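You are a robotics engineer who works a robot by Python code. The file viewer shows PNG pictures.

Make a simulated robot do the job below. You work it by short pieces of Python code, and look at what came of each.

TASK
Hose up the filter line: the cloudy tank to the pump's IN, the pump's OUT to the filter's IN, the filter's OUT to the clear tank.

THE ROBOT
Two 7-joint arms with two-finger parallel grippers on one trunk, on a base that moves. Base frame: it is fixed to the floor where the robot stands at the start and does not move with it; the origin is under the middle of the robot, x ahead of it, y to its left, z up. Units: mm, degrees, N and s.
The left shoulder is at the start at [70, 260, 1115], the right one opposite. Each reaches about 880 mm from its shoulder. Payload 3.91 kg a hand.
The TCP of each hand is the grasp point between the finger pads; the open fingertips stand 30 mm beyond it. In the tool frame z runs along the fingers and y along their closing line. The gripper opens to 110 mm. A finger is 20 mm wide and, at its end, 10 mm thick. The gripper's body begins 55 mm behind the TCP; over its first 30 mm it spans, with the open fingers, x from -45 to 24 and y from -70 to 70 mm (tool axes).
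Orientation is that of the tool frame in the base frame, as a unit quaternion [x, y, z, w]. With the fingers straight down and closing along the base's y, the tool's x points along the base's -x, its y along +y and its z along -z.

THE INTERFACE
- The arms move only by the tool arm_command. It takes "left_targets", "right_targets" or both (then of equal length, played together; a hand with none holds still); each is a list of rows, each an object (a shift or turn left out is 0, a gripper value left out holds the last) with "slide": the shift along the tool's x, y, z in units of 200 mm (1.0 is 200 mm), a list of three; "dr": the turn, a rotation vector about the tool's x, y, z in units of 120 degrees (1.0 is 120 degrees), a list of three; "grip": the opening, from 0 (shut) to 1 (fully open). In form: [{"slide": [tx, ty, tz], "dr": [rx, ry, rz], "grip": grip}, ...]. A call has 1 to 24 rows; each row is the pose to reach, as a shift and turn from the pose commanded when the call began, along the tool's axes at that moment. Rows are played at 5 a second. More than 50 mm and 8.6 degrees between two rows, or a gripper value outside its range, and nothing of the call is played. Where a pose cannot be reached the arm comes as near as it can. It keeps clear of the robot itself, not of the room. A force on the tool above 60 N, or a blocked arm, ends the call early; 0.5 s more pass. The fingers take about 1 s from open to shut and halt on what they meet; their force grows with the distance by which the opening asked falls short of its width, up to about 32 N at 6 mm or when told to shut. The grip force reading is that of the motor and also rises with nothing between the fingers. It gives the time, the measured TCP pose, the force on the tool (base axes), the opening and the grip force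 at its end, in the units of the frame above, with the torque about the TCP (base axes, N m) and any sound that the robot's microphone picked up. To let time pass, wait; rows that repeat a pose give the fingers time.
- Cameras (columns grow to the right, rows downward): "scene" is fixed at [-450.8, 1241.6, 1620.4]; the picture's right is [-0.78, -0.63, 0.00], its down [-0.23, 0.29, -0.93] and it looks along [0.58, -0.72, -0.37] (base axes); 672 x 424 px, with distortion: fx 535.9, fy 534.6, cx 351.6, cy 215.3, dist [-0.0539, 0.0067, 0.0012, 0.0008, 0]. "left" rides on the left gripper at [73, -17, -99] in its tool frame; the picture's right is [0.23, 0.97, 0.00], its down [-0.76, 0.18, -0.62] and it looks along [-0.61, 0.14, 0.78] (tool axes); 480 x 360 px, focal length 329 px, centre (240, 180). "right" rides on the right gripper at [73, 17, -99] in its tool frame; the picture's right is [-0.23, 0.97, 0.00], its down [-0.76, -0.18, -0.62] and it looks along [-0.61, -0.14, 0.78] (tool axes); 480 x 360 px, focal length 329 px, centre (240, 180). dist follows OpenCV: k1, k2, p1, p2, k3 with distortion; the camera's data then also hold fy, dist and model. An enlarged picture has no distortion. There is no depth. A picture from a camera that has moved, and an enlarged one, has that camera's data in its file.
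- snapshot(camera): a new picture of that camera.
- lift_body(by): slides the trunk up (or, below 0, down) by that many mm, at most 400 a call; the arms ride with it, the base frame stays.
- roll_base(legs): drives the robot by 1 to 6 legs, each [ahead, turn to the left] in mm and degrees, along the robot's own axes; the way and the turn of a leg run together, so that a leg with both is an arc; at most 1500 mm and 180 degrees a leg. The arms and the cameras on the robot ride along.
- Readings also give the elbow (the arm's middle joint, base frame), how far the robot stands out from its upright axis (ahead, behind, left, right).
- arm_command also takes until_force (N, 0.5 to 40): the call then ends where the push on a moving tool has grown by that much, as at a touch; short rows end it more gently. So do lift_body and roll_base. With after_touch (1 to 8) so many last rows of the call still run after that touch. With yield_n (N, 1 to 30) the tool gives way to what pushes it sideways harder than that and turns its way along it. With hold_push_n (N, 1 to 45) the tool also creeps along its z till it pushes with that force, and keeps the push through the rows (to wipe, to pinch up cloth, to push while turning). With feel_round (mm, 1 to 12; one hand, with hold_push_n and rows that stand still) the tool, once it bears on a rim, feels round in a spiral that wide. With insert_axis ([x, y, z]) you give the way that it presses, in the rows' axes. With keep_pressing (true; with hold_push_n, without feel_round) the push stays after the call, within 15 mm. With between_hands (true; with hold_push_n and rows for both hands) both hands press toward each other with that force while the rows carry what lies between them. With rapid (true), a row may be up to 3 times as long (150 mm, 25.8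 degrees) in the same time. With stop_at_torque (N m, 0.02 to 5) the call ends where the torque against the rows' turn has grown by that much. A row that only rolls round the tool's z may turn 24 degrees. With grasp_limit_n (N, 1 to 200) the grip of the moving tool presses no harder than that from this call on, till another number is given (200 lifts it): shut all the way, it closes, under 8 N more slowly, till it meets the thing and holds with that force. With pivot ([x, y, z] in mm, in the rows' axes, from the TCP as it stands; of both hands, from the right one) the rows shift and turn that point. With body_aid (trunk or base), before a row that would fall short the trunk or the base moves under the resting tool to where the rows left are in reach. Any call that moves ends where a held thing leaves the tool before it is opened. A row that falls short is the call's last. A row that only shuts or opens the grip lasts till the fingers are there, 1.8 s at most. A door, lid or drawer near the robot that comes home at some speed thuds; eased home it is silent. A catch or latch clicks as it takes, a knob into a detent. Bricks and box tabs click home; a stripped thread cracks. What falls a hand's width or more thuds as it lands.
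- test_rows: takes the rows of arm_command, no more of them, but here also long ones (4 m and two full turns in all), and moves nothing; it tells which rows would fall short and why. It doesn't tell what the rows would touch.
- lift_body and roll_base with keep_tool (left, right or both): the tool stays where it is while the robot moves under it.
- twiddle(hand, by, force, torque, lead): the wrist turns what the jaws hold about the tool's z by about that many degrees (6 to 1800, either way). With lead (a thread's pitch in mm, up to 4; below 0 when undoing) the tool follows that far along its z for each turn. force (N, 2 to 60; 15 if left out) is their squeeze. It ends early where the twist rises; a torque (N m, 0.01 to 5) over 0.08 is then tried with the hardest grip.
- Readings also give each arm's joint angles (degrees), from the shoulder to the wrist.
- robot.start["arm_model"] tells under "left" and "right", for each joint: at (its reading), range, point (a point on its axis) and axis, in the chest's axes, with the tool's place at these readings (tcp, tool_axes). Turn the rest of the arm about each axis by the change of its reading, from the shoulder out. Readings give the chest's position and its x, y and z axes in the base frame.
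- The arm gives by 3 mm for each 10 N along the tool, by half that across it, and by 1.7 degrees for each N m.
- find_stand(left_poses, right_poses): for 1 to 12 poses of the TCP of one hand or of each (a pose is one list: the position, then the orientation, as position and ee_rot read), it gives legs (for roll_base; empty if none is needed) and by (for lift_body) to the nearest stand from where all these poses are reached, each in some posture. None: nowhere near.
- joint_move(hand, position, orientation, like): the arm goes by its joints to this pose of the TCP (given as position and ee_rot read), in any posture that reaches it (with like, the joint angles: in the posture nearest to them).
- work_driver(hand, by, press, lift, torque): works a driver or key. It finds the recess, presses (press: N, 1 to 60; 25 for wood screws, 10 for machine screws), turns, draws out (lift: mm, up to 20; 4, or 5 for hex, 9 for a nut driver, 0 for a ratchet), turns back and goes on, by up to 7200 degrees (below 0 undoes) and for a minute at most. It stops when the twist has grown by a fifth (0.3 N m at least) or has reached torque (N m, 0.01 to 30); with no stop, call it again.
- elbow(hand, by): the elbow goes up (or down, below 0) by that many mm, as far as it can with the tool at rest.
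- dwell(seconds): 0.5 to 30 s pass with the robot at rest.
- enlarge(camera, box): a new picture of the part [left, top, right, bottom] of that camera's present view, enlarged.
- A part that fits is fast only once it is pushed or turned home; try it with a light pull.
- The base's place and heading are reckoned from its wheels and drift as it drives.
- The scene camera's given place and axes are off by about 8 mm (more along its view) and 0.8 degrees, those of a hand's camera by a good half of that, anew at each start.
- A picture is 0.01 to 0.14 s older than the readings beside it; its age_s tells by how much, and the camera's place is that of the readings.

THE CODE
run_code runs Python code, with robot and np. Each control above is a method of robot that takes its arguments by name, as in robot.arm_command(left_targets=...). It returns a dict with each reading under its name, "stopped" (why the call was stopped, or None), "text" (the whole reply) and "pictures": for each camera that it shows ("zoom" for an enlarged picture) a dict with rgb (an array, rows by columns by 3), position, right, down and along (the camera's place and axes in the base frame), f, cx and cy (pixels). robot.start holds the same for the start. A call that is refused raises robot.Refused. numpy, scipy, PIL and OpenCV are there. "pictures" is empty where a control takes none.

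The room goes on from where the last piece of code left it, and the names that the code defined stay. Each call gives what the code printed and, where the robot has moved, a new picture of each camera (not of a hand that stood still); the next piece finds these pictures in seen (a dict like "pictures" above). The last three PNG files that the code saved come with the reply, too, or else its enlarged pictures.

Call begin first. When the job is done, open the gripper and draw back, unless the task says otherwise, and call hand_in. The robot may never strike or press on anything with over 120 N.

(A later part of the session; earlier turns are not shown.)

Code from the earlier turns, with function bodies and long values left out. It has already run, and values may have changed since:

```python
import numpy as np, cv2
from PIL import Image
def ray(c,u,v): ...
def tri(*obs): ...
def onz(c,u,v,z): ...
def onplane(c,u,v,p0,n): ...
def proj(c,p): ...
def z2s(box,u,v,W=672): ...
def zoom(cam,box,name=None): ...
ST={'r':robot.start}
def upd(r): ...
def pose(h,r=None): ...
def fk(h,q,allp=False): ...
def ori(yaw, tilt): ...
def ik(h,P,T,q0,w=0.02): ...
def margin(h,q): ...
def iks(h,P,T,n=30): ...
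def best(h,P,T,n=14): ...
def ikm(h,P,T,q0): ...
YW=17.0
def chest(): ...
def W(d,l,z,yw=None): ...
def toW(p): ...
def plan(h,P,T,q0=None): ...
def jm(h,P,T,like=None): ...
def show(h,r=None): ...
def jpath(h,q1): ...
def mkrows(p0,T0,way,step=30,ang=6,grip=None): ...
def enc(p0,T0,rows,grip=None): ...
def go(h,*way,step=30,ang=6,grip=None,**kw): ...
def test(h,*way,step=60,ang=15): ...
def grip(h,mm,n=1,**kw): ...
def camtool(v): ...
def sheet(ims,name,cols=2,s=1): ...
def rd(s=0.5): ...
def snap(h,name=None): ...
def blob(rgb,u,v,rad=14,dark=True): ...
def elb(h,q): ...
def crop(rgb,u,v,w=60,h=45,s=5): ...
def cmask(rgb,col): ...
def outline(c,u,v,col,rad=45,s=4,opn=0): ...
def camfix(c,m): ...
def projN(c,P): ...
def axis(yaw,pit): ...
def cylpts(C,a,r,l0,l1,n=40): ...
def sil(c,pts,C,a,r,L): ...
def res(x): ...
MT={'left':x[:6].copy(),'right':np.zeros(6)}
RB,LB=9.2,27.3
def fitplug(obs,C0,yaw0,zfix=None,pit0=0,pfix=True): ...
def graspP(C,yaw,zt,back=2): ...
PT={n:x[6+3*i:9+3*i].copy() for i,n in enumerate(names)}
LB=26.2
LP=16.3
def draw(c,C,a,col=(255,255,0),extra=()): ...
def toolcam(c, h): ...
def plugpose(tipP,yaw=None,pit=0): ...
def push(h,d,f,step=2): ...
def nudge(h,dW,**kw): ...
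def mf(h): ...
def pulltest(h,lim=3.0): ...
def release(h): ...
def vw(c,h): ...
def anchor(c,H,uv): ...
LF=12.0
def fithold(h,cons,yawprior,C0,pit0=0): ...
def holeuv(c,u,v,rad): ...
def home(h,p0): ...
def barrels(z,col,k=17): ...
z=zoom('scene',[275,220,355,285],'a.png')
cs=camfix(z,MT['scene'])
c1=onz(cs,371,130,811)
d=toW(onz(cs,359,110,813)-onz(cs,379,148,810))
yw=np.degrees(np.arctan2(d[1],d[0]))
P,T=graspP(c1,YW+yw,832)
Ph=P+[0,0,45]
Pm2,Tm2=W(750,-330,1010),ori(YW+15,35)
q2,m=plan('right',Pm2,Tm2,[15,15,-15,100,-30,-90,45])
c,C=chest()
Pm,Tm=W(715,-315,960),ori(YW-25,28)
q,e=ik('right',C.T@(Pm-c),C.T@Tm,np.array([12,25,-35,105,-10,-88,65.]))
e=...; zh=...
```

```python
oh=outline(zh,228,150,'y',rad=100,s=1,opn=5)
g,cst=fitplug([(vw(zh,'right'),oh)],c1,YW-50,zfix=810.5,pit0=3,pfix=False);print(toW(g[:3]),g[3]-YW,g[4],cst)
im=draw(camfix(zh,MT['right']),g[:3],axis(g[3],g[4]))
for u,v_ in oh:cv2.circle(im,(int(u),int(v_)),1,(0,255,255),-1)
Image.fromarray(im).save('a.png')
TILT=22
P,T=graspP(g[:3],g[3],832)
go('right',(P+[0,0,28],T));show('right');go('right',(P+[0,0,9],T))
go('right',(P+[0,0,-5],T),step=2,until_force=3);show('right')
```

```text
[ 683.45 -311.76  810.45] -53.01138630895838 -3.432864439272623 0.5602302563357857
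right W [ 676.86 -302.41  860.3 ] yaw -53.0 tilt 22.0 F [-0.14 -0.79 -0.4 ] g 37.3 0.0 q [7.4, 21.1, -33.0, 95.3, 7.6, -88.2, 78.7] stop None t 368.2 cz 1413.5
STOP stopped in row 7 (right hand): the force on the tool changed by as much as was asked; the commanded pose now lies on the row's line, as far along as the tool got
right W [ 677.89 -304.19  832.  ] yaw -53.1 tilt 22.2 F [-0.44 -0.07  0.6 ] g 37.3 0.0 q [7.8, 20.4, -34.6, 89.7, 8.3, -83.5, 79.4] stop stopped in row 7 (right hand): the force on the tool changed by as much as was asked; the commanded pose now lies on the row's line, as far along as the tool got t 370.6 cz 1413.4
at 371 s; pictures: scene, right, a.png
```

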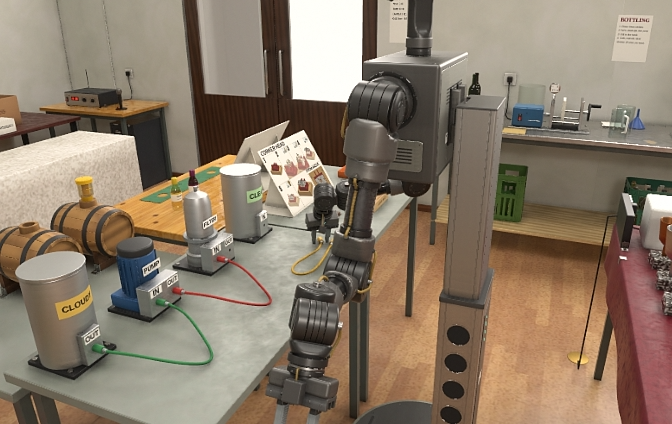

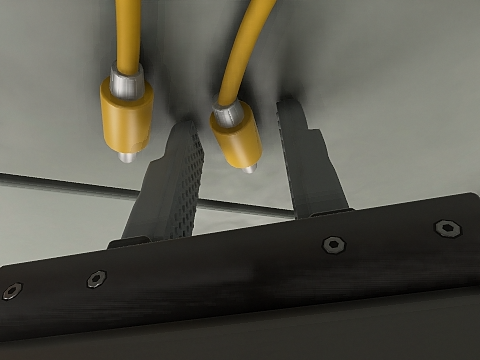

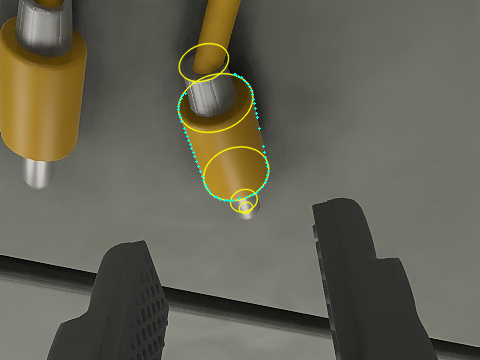

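```python
nudge('right',(0,0,1.2));grip('right',0,2);show('right')
assert 15<ST['r']['right_grip_width']<20
p,T=pose('right');go('right',(p+W(4,2,24),T),step=8);ims=[]
for P,y,t in [((775,-260,868),-32,21),((828,-160,872),-10,21),((836,-51,872),0,21)]:
    go('right',(W(*P),ori(YW+y,t)),step=10,ang=4);rd(1);show('right');ims.append(zoom('scene',[200,205,370,312])['rgb'])
sheet(ims,'a.png')
r=upd(robot.lift_body(by=-50,keep_tool='right'));rd(1);show('right')
zs=zoom('scene',[210,218,280,263],'b.png');zh=zoom('right',[155,85,315,205],'c.png')
```

```text
right W [ 677.25 -305.25  832.  ] yaw -53.1 tilt 22.1 F [-0.32 -0.01  0.  ] g 17.4 32.3 q [7.8, 20.4, -34.6, 89.8, 8.3, -83.6, 79.3] stop None t 371.9 cz 1413.4
right W [ 774.43 -259.98  866.9 ] yaw -32.1 tilt 21.1 F [-0.79  0.14 -0.3 ] g 17.4 31.6 q [18.0, 12.2, -26.7, 80.1, -4.6, -79.7, 61.7] stop None t 376.7 cz 1413.4
right W [ 827.79 -160.33  873.4 ] yaw -9.8 tilt 21.1 F [-0.23  0.28  0.8 ] g 17.4 32.2 q [27.6, 4.2, -30.3, 66.3, -12.7, -71.5, 51.1] stop None t 380.7 cz 1413.4
right W [836.69 -50.53 871.3 ] yaw -0.2 tilt 21.0 F [ 0.07 -0.12  0.2 ] g 17.4 31.8 q [34.5, -4.7, -39.5, 53.0, -12.2, -65.9, 51.1] stop None t 384.4 cz 1413.1
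right W [836.29 -50.1  871.2 ] yaw -0.2 tilt 21.0 F [-0.73  0.01  0.2 ] g 17.4 31.6 q [33.5, -4.1, -35.6, 63.4, -15.9, -75.4, 51.5] stop None t 387.4 cz 1366.3
at 387 s; pictures: scene, right, left, a.png, b.png, c.png
```

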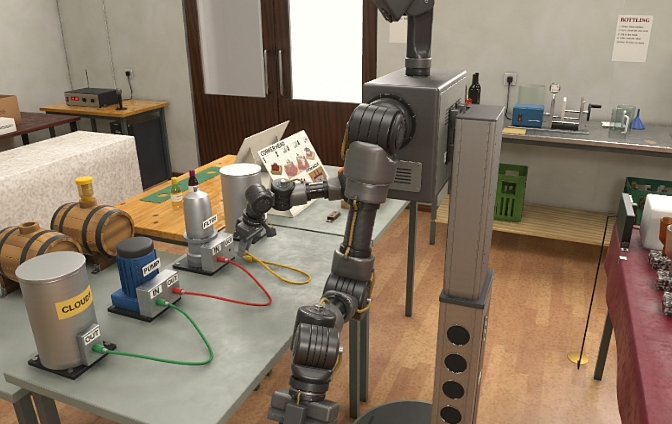

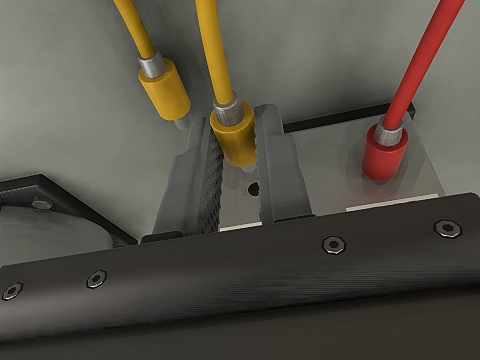

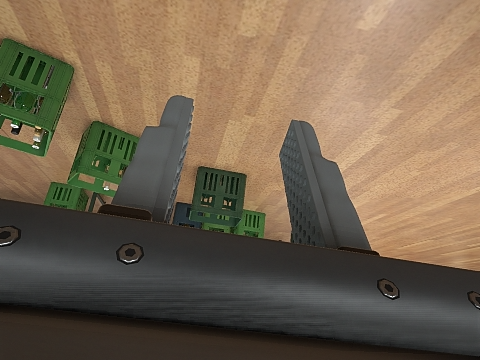

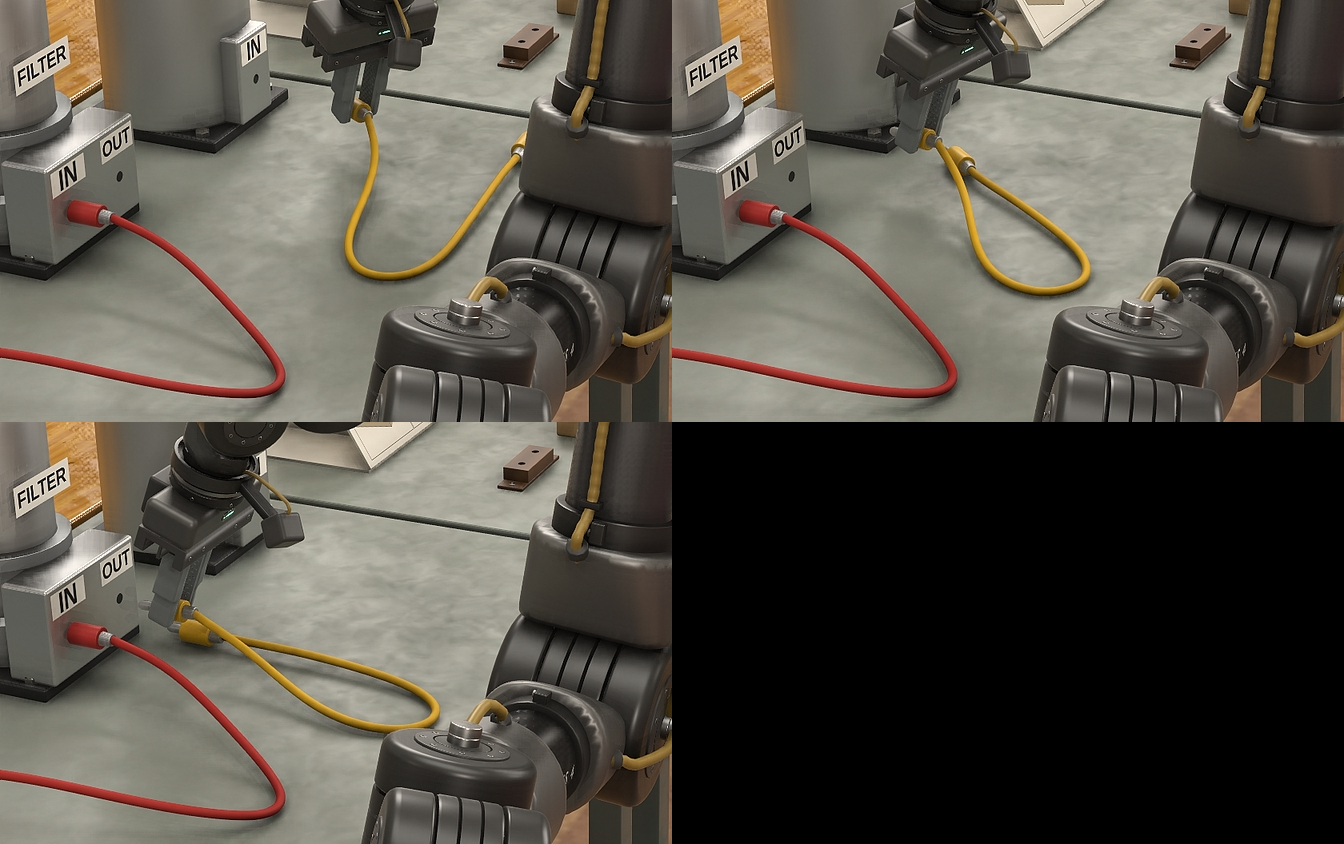

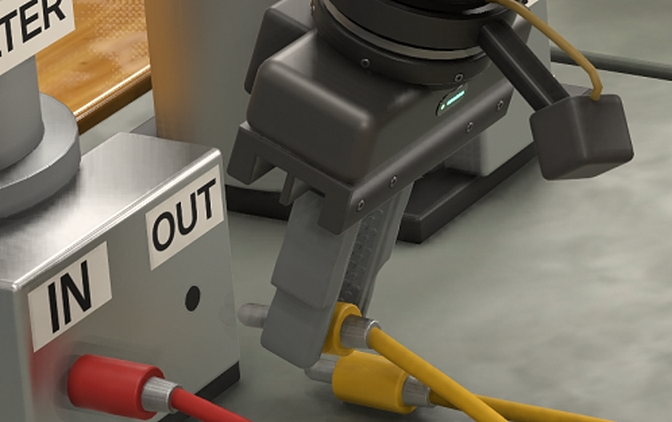

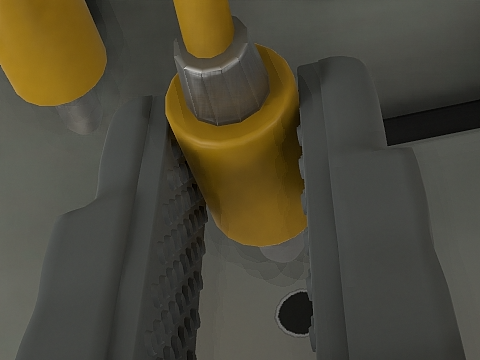

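```python
v=snap('right');cf=camfix(v['c'],MT['right']);print(toW(onz(cf,165,90,810)))
ims=[]
for P,y,t in [((815,-50,868),-45,21),((815,-90,868),-25,21),((825,-70,870),0,21),((836,-51,872),0,21)]:
    go('right',(W(*P),ori(YW+y,t)),step=6,ang=3);rd(1.5);show('right');ims.append(zoom('scene',[200,205,370,312])['rgb'])
sheet(ims,'a.png')
```

```text
[846.98 -86.19 810.  ]
right W [814.87 -49.72 867.4 ] yaw -45.1 tilt 21.2 F [0.54 0.05 0.3 ] g 17.4 31.8 q [36.5, -8.9, -47.2, 55.7, 11.7, -87.2, 77.9] stop None t 392.3 cz 1366.3
right W [817.01 -90.94 868.4 ] yaw -24.9 tilt 20.8 F [-0.68  0.52 -1.  ] g 17.4 31.8 q [31.0, -1.5, -40.6, 68.7, 0.5, -84.6, 62.9] stop None t 395.7 cz 1366.3
right W [823.33 -70.29 869.8 ] yaw 0.1 tilt 21.0 F [ 0.4   0.29 -0.4 ] g 17.4 31.9 q [29.7, -2.3, -33.4, 69.4, -13.9, -77.6, 47.0] stop None t 399.3 cz 1366.3
right W [836.9  -51.54 871.5 ] yaw 0.1 tilt 21.0 F [0.6  0.24 0.4 ] g 17.4 31.5 q [32.8, -4.6, -34.9, 63.9, -12.5, -75.9, 47.2] stop None t 402.0 cz 1366.3
at 402 s; pictures: scene, a.png
```

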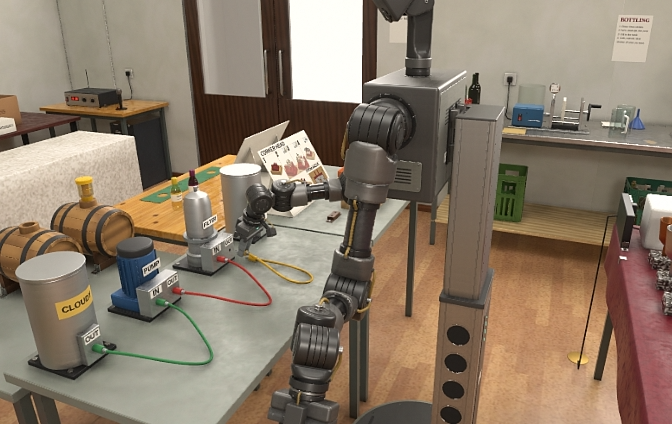

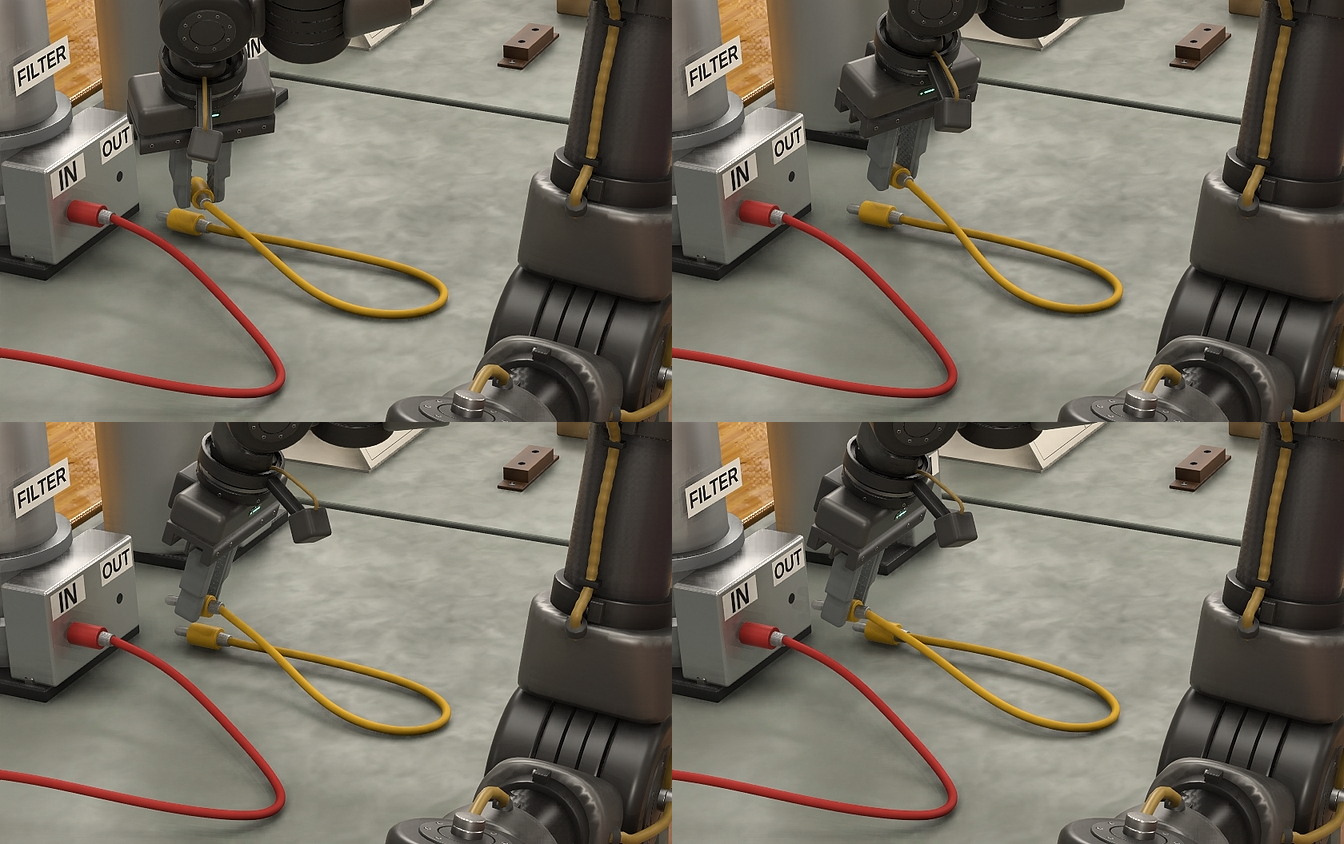

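```python
v=snap('right');cf=camfix(v['c'],MT['right'])
m=(cmask(v['c']['rgb'],'y')>0.2).astype(np.uint8);m=cv2.morphologyEx(m,cv2.MORPH_OPEN,cv2.getStructuringElement(cv2.MORPH_ELLIPSE,(25,25)))
n,lab,st,ce=cv2.connectedComponentsWithStats(m)
for i in range(1,n):print(ce[i],toW(onz(cf,*ce[i],810)))
ims=[]
go('right',(W(826,-38,862),ori(YW,21)),step=8)
go('right',(W(826,-38,836),ori(YW,21)),step=4,until_force=4);show('right');ims.append(zoom('scene',[200,205,370,312])['rgb'])
if not ST['r']['stopped']:
    go('right',(W(826,-135,836),ori(YW-8,21)),step=6,until_force=6);rd(1);show('right');ims.append(zoom('scene',[200,205,370,312])['rgb'])
    go('right',(W(826,-115,868),ori(YW-5,21)),(W(836,-51,872),ori(YW,21)),step=5,ang=3);rd(2);show('right');ims.append(zoom('scene',[200,205,370,312])['rgb'])
sheet(ims,'a.png')
zs=zoom('scene',[210,218,280,263],'b.png');zh=zoom('right',[155,85,315,205],'c.png')
```

```text
[148.16  83.76] [839.73 -91.8  810.  ]
[238.68 144.15] [903.21 -57.71 810.  ]
[379.78 165.15] [961.96  41.52 810.  ]
right W [827.67 -36.59 837.6 ] yaw 0.1 tilt 21.0 F [ 0.38 -0.12 -0.3 ] g 17.4 31.9 q [32.7, -5.6, -39.2, 57.7, -9.3, -70.1, 48.2] stop None t 405.1 cz 1366.3
right W [ 824.36 -135.65  836.8 ] yaw -8.0 tilt 20.9 F [-0.18 -0.26  0.  ] g 17.4 31.6 q [27.8, 2.9, -31.8, 68.6, -13.3, -74.2, 51.7] stop None t 410.5 cz 1363.9
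right W [835.97 -50.83 870.3 ] yaw -0.1 tilt 20.9 F [ 0.2  -0.37  0.  ] g 17.4 32.2 q [33.4, -4.4, -35.8, 63.4, -13.6, -76.0, 49.3] stop None t 417.3 cz 1363.9
at 417 s; pictures: scene, a.png, b.png, c.png
```

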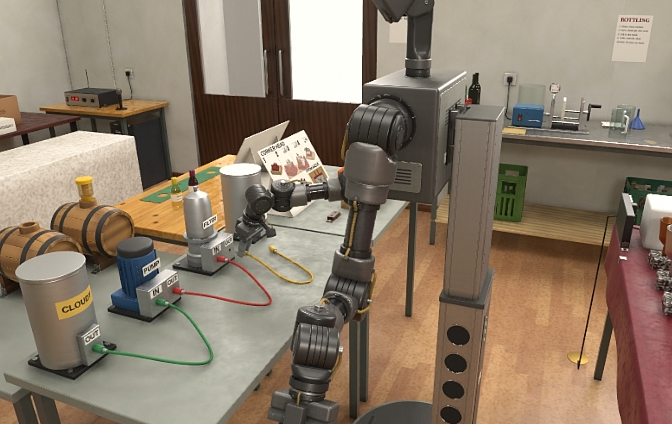

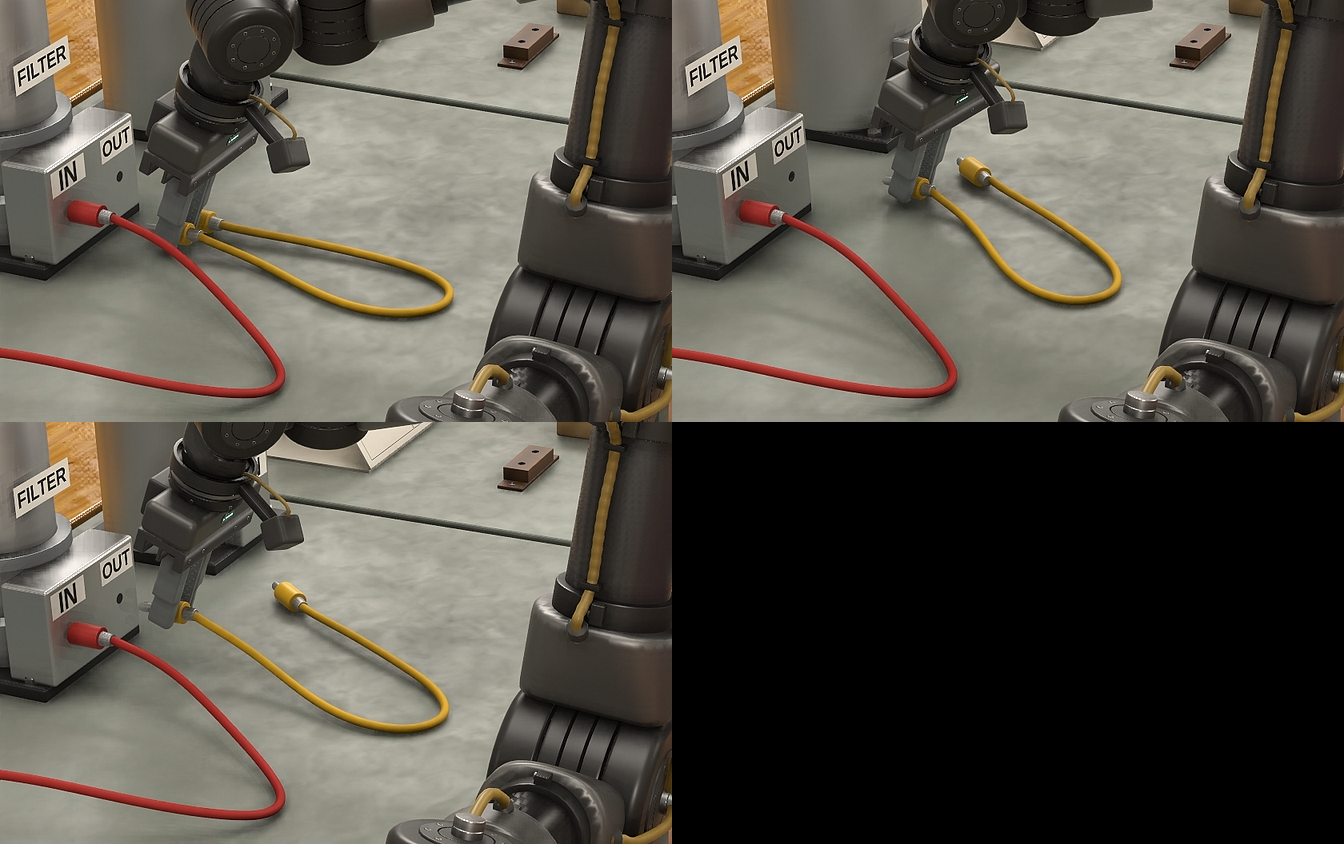

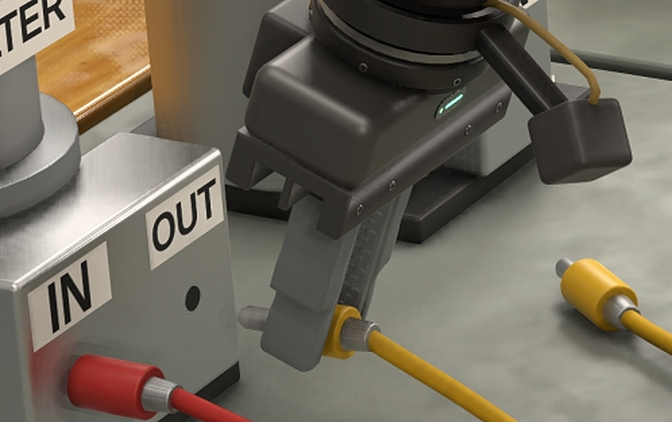

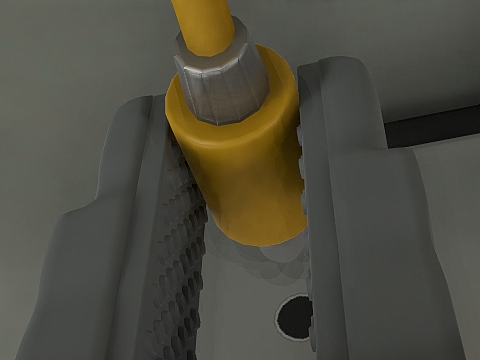

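```python
H=PT['fo']
cs,e=anchor(camfix(zs,MT['scene']),H,holeuv(zs,193,298,24));print(e)
ch,e=anchor(camfix(zh,MT['right']),H,(300,317));print(toW(e))
p,T=pose('right')
cons=[(cs,'pt',0,LB/2+LP,(238,315)),(cs,'pt',0,-LB/2-LF,(373,337)),
 (ch,'c',RB-.2,-LB/2,[(165,100),(175,78),(258,46),(285,61),(297,90),(278,122),(235,143),(195,141),(172,123)]),
 (ch,'c',RB-.2,LB/2,[(220,228),(240,243),(262,247),(290,240),(305,228)]),
 (ch,'sph',3.6,LB/2+LP-3.6,[(263,253),(283,263),(302,252)])]
xx,fun=fithold('right',cons,YW,p+T[:,2]*24);print(toW(xx[:3]),xx[3]-YW,xx[4],fun)
a=axis(xx[3],xx[4]);tip=xx[:3]+a*(LB/2+LP);print('tip-hole',toW(tip-H),T.T@(xx[:3]-p))
Image.fromarray(draw(cs,xx[:3],a,extra=[H])).save('a.png');Image.fromarray(draw(ch,xx[:3],a,extra=[H])).resize((960,720)).save('b.png')
```

```text
[1.41 1.78 0.06]
[0.36 0.03 0.65]
[848.12 -49.45 847.48] 0.13681270238476628 -0.320985755044579 [ 0.09  0.9  -0.03 -0.27  0.03  1.19  0.51 -0.03  0.1   1.39  0.4  -0.34 -0.1   0.26  0.2   0.19  0.31  0.23 -0.35 -0.17 -0.17 -0.13]
tip-hole [-19.83   1.16  -2.68] [-3.21  1.58 25.64]
at 417 s; pictures: a.png, b.png
```

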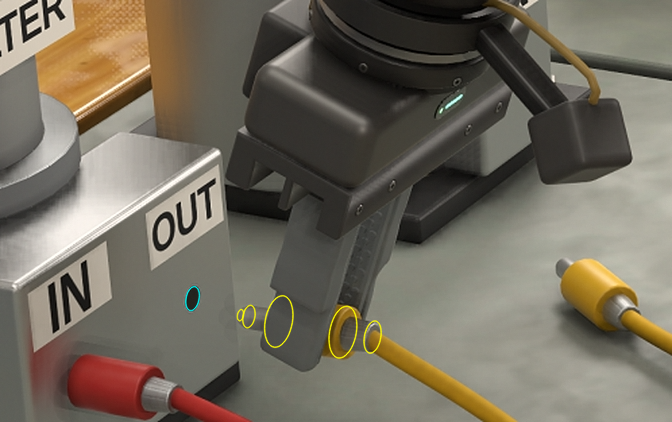

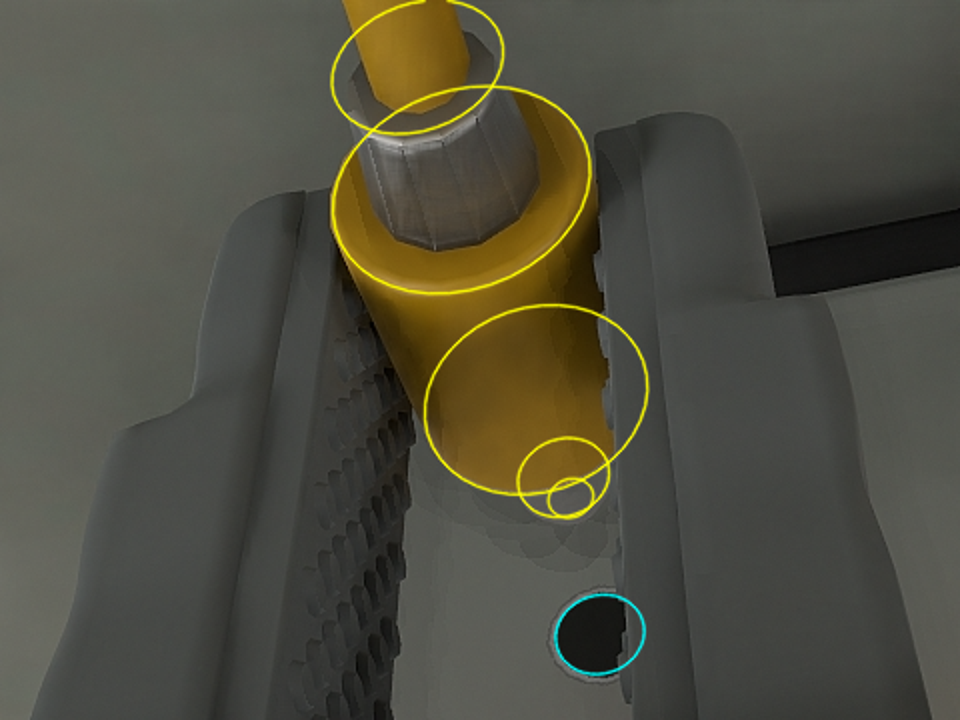

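```python
nudge('right',(7,-1.1,2.3));nudge('right',(8,0,0));rd();show('right');p0=pose('right')[0]
ims=[zoom('right',[155,85,315,205])['rgb']]
r=push('right',11,7,1.5);f=mf('right');print(toW(pose('right')[0]-p0),f)
ims.append(zoom('right',[155,85,315,205])['rgb'])
if not r['stopped'] and f[0]>-4.5:
    sn=home('right',p0);print(sn)
    if sn: print(pulltest('right'))
ims.append(zoom('right',[155,85,315,205])['rgb']);sheet(ims,'b.png',3);zs=zoom('scene',[210,218,280,263],'a.png')
```

```text
right W [851.42 -51.59 874.3 ] yaw -0.1 tilt 20.9 F [ 0.24 -0.6   0.  ] g 17.4 32.0 q [35.6, -5.2, -34.8, 59.7, -13.7, -74.5, 48.4] stop None t 419.3 cz 1363.9
right W [860.87 -51.13 874.6 ] yaw -0.1 tilt 20.9 F [-2.1   0.64  0.5 ] g 17.4 31.9 q [37.4, -6.0, -34.2, 56.0, -13.6, -72.7, 47.7] stop None t 421.2 cz 1363.9
[9.54 0.43 0.3 ] [-1.79  0.56 -0.71]
right W [873.18 -51.55 873.8 ] yaw -0.0 tilt 20.4 F [-10.96   0.42   0.  ] g 17.4 32.3 q [39.6, -7.0, -33.5, 51.3, -13.6, -70.9, 46.8] stop None t 424.2 cz 1363.6
heard: snap
[21.86  0.01 -0.5 ] [-10.02   1.19  -0.48]
True
[873.28 -51.58 873.7 ] [-6.51  0.55 -0.66] []
[873.28 -51.58 873.6 ] [-4.1   0.52 -0.67] []
[873.18 -51.55 873.5 ] [-0.79 -0.33 -0.43] []
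[873.09 -51.52 873.4 ] [ 2.38  0.37 -0.12] []
[873.09 -51.52 873.4 ] [2.84 0.27 0.4 ] []
[873.06 -51.61 873.4 ] [ 5.2   0.87 -1.95] []
True
at 431 s; pictures: scene, right, b.png, a.png
```

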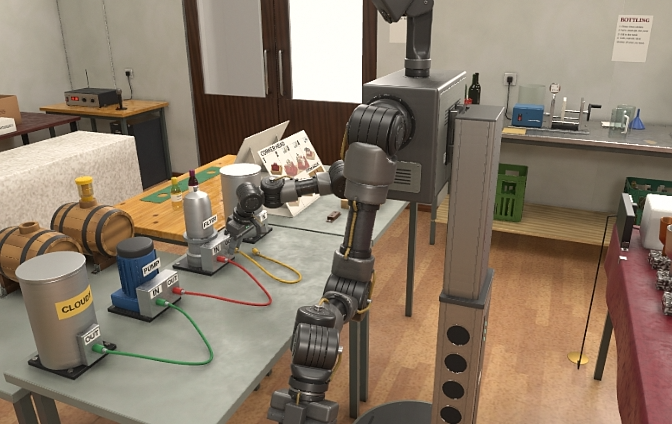

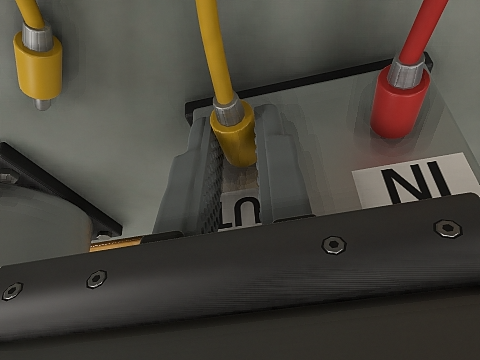

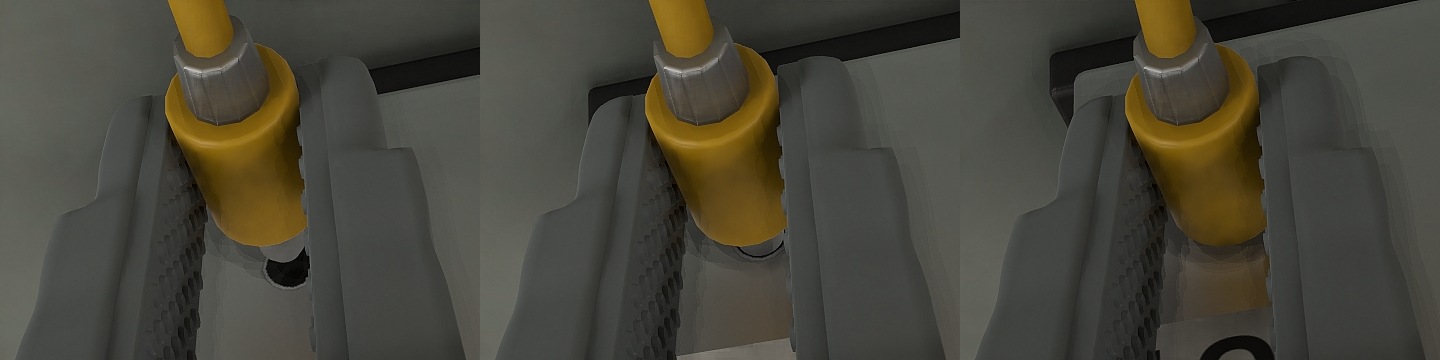

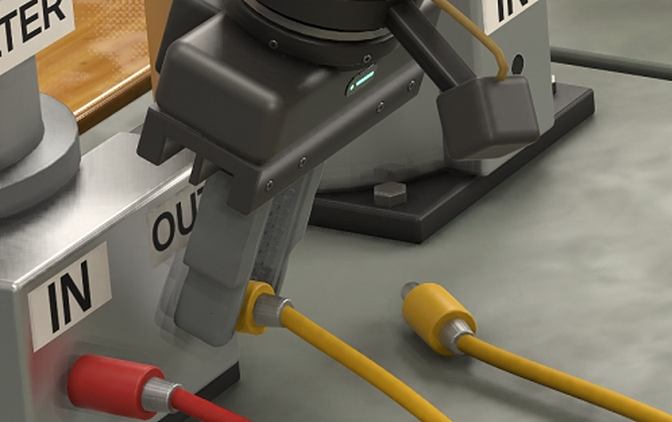

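```python
v=snap('right');cf=camfix(v['c'],MT['right']);c2=onz(cf,39,65,810);d=toW(onz(cf,43,107,810)-onz(cf,37,30,810));yw=np.degrees(np.arctan2(d[1],d[0]));print(toW(c2),yw)
release('right')
TILT=22
P,T=graspP(c2,YW+yw,832);Ph=P+[0,0,45]
go('right',(W(835,-130,915),ori(YW-10,22)),(Ph,T),step=15,grip=38/110);rd(1);show('right')
zh=zoom('right',[120,0,360,180],'a.png');zs=zoom('scene',[210,218,290,270],'b.png')
```

```text
[ 854.81 -138.02  810.  ] -36.09093105820432
right W [836.71 -51.48 923.5 ] yaw -0.1 tilt 21.3 F [0.31 0.32 0.2 ] g 42.6 0.0 q [33.0, -5.2, -30.9, 72.5, -16.0, -85.3, 47.4] stop None t 434.8 cz 1364.6
right W [ 845.84 -130.71  876.4 ] yaw -36.3 tilt 21.7 F [-1.   -0.53  0.2 ] g 37.5 0.0 q [34.6, -0.6, -38.2, 64.0, 3.4, -85.2, 67.7] stop None t 438.4 cz 1364.6
at 438 s; pictures: scene, right, a.png, b.png
```

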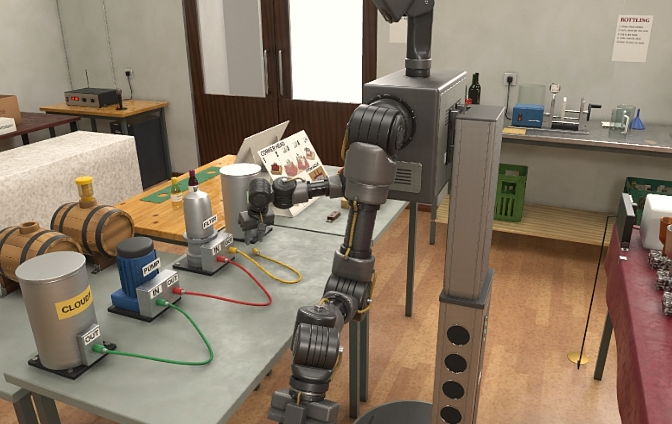

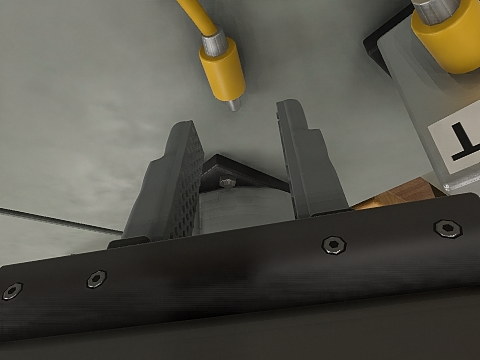

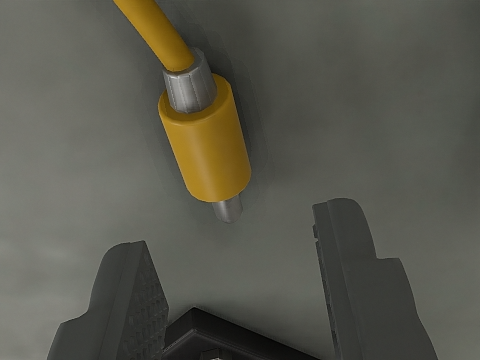

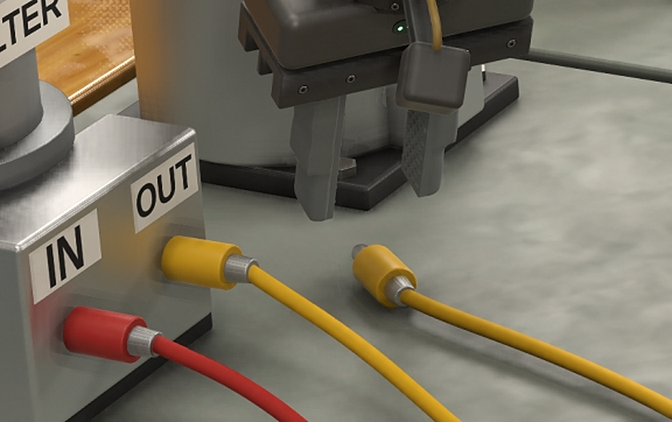

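```python
oh=outline(zh,208,150,'y',rad=100,s=1,opn=5)
g,cst=fitplug([(vw(zh,'right'),oh)],c2,YW-36,zfix=810.5,pit0=3,pfix=False);print(toW(g[:3]),g[3]-YW,g[4],cst)
im=draw(camfix(zh,MT['right']),g[:3],axis(g[3],g[4]))
for u,v_ in oh:cv2.circle(im,(int(u),int(v_)),1,(0,255,255),-1)
Image.fromarray(im).save('a.png')
TILT=25
P,T=graspP(g[:3],g[3]+5,832)
go('right',(P+[0,0,36],T),step=5,ang=3);show('right')
go('right',(P+[0,0,-5],T),step=2,until_force=3);show('right')
zs=zoom('scene',[210,218,290,270],'b.png')
```

```text
[ 852.27 -141.28  810.5 ] -37.52974002955196 -1.8089003510671935 0.2768524680055725
right W [ 842.77 -136.67  868.5 ] yaw -32.4 tilt 24.6 F [ 0.41 -1.38  0.5 ] g 37.5 0.0 q [33.6, 1.6, -41.9, 65.8, 3.3, -82.7, 67.3] stop None t 439.4 cz 1364.6
STOP stopped in row 21 (right hand): the force on the tool changed by as much as was asked; the commanded pose now lies on the row's line, as far along as the tool got
right W [ 842.78 -133.54  831.7 ] yaw -32.6 tilt 25.4 F [-0.19  1.1  -0.9 ] g 37.5 0.1 q [33.6, 0.5, -44.3, 58.4, 4.9, -75.7, 68.4] stop stopped in row 21 (right hand): the force on the tool changed by as much as was asked; the commanded pose now lies on the row's line, as far along as the tool got t 444.1 cz 1364.5
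at 444 s; pictures: scene, right, a.png, b.png
```

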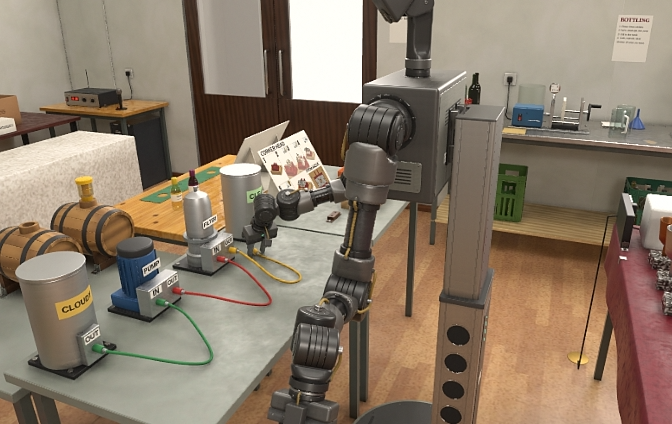

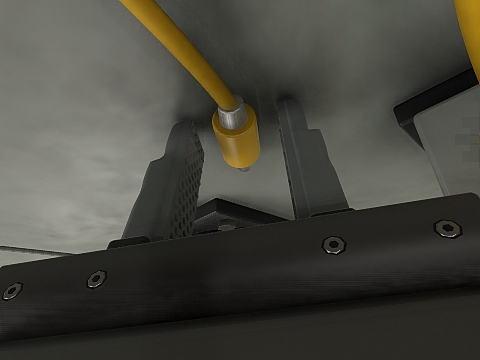

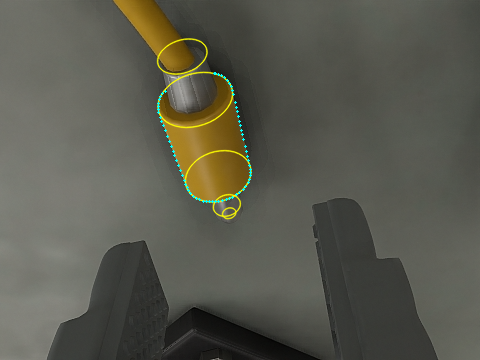

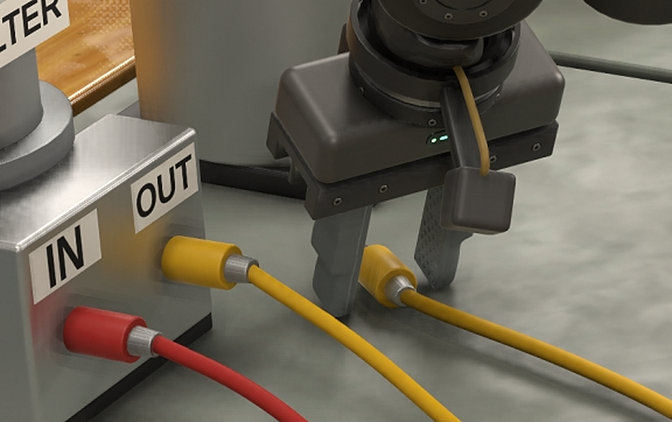

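```python
nudge('right',(0,0,1.2));grip('right',0,2);show('right')
assert 15<ST['r']['right_grip_width']<20
p,T=pose('right');go('right',(p+W(-8,-12,18),T),(W(825,-210,868),ori(YW-18,25)),(W(834,-280,872),ori(YW,25)),step=8,ang=3);rd(1.5);show('right')
z=zoom('scene',[200,195,350,300],'a.png')
zs=zoom('scene',[243,196,303,234],'b.png');zh=zoom('right',[155,85,315,205],'c.png')
```

```text
right W [ 841.1  -133.23  831.6 ] yaw -32.5 tilt 25.3 F [-0.87  0.58  0.5 ] g 17.3 31.9 q [33.6, 0.5, -44.3, 58.5, 4.9, -75.9, 68.4] stop None t 445.6 cz 1364.6
right W [ 835.41 -280.09  872.7 ] yaw -0.0 tilt 25.1 F [ 0.04  0.82 -0.4 ] g 17.3 32.0 q [21.8, 9.2, -5.6, 79.5, -31.1, -73.1, 36.4] stop None t 451.7 cz 1364.6
at 452 s; pictures: scene, right, a.png, b.png, c.png
```

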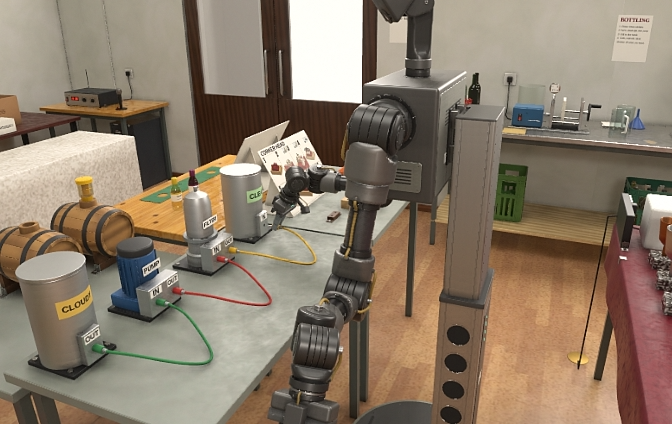

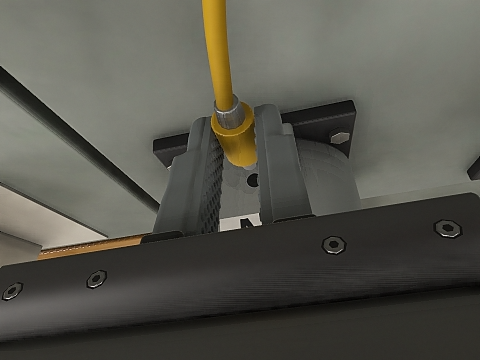

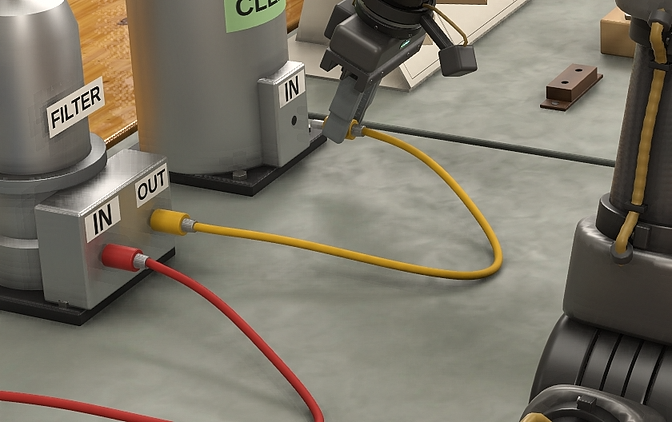

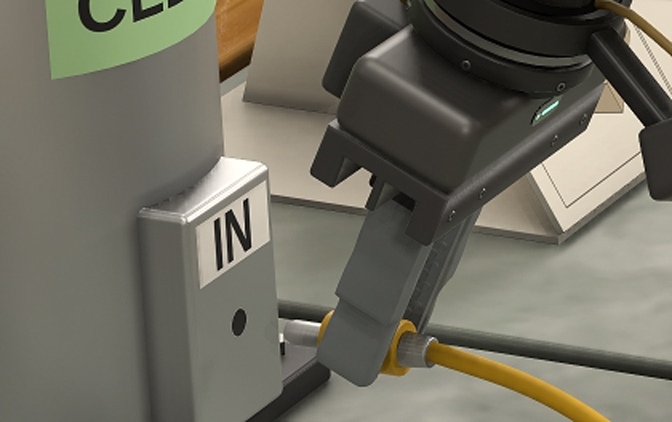

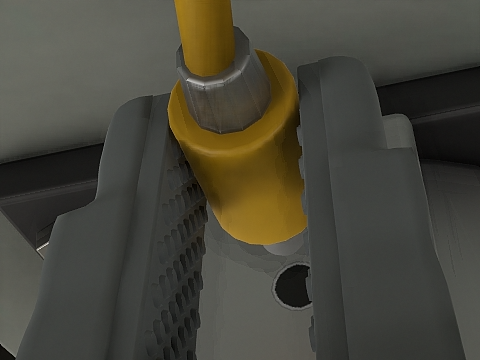

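```python
H=PT['ci']
cs,e=anchor(camfix(zs,MT['scene']),H,holeuv(zs,239,322,24));print(e)
ch,e=anchor(camfix(zh,MT['right']),H,(296,286));print(toW(e))
p,T=pose('right')
cons=[(cs,'pt',0,LB/2+LP,(284,331)),(cs,'pt',0,-LB/2-LF,(431,352)),
 (ch,'c',RB-.2,-LB/2,[(168,108),(176,84),(258,50),(286,66),(298,97),(279,131),(237,153),(197,151),(174,132)]),
 (ch,'c',RB-.2,LB/2,[(220,225),(240,241),(262,245),(290,238),(306,226)]),
 (ch,'sph',3.6,LB/2+LP-3.6,[(265,247),(283,256),(301,247)])]
xx,fun=fithold('right',cons,YW,p+T[:,2]*24);print(toW(xx[:3]),xx[3]-YW,xx[4],fun)
a=axis(xx[3],xx[4]);tip=xx[:3]+a*(LB/2+LP);print('tip-hole',toW(tip-H),T.T@(xx[:3]-p))
Image.fromarray(draw(cs,xx[:3],a,extra=[H])).save('a.png');Image.fromarray(draw(ch,xx[:3],a,extra=[H])).resize((960,720)).save('b.png')
```

```text
[ 1.97  2.49 -0.47]
[ 0.08  1.67 -0.21]
[ 849.55 -279.06  850.28] 0.3496408804240545 -0.23935923515541224 [ 0.23  0.38 -0.2  -0.31 -0.3   0.42  0.22 -0.1   0.15  1.1   0.07 -0.28  0.25  0.41  0.39  0.31  0.16 -0.04 -0.32 -0.44  0.02  0.12]
tip-hole [-17.92   1.12   0.07] [-3.29  1.04 26.3 ]
at 452 s; pictures: a.png, b.png
```

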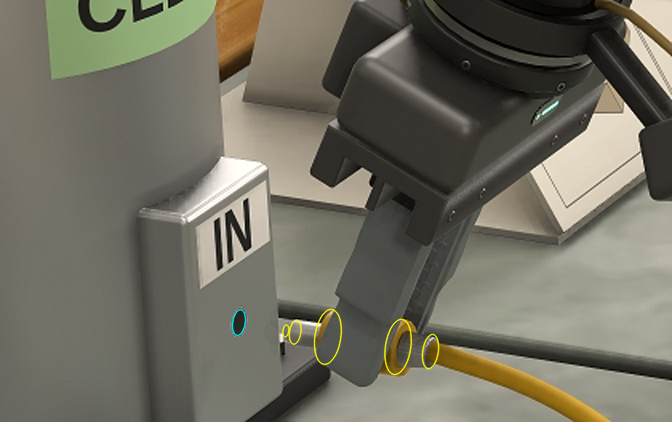

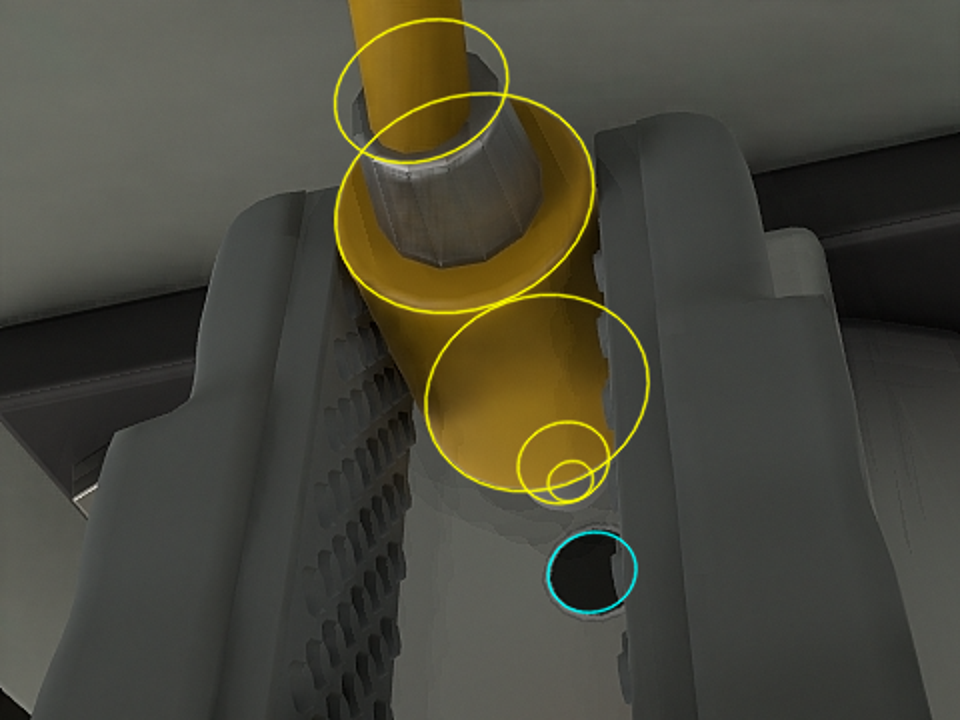

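```python
nudge('right',(6,-1.0,-0.4));nudge('right',(7,0,0));rd();show('right');p0=pose('right')[0]
ims=[zoom('right',[155,85,315,205])['rgb']]
r=push('right',11,7,1.5);f=mf('right');print(toW(pose('right')[0]-p0),f)
ims.append(zoom('right',[155,85,315,205])['rgb'])
if not r['stopped'] and f[0]>-4.5:
    sn=home('right',p0);print(sn)
    if sn: print(pulltest('right'))
ims.append(zoom('right',[155,85,315,205])['rgb']);sheet(ims,'b.png',3);zs=zoom('scene',[243,196,303,234],'a.png')
```

```text
right W [ 849.13 -282.09  873.2 ] yaw 0.1 tilt 25.0 F [ 0.89 -0.17  0.  ] g 17.3 32.0 q [24.0, 9.5, -6.4, 76.1, -30.2, -71.8, 35.8] stop None t 453.5 cz 1364.6
right W [ 859.01 -281.24  873.7 ] yaw 0.1 tilt 25.0 F [-2.54  1.61 -0.1 ] g 17.3 32.1 q [25.7, 9.5, -7.1, 73.4, -29.4, -70.7, 35.2] stop None t 455.5 cz 1364.6
[9.98 0.82 0.5 ] [-1.68  1.63  0.07]
right W [ 869.35 -281.26  872.5 ] yaw 0.0 tilt 24.7 F [-9.59  0.11  2.4 ] g 17.3 32.4 q [27.8, 9.4, -8.0, 70.0, -28.5, -69.6, 34.7] stop None t 458.5 cz 1363.7
heard: snap
[20.32  0.79 -0.6 ] [-9.41  1.08  1.56]
True
[ 869.38 -281.17  872.5 ] [-5.94  0.9   0.77] []
[ 869.35 -281.26  872.4 ] [-4.11  1.22  0.47] []
[ 869.35 -281.26  872.4 ] [-3.38  1.32  0.16] []
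[ 869.35 -281.26  872.4 ] [-1.94  1.82 -0.15] []
[ 869.26 -281.23  872.3 ] [ 1.81  1.14 -0.11] []
[ 869.26 -281.23  872.2 ] [ 4.53  1.69 -0.3 ] []
True
at 465 s; pictures: scene, right, b.png, a.png
```

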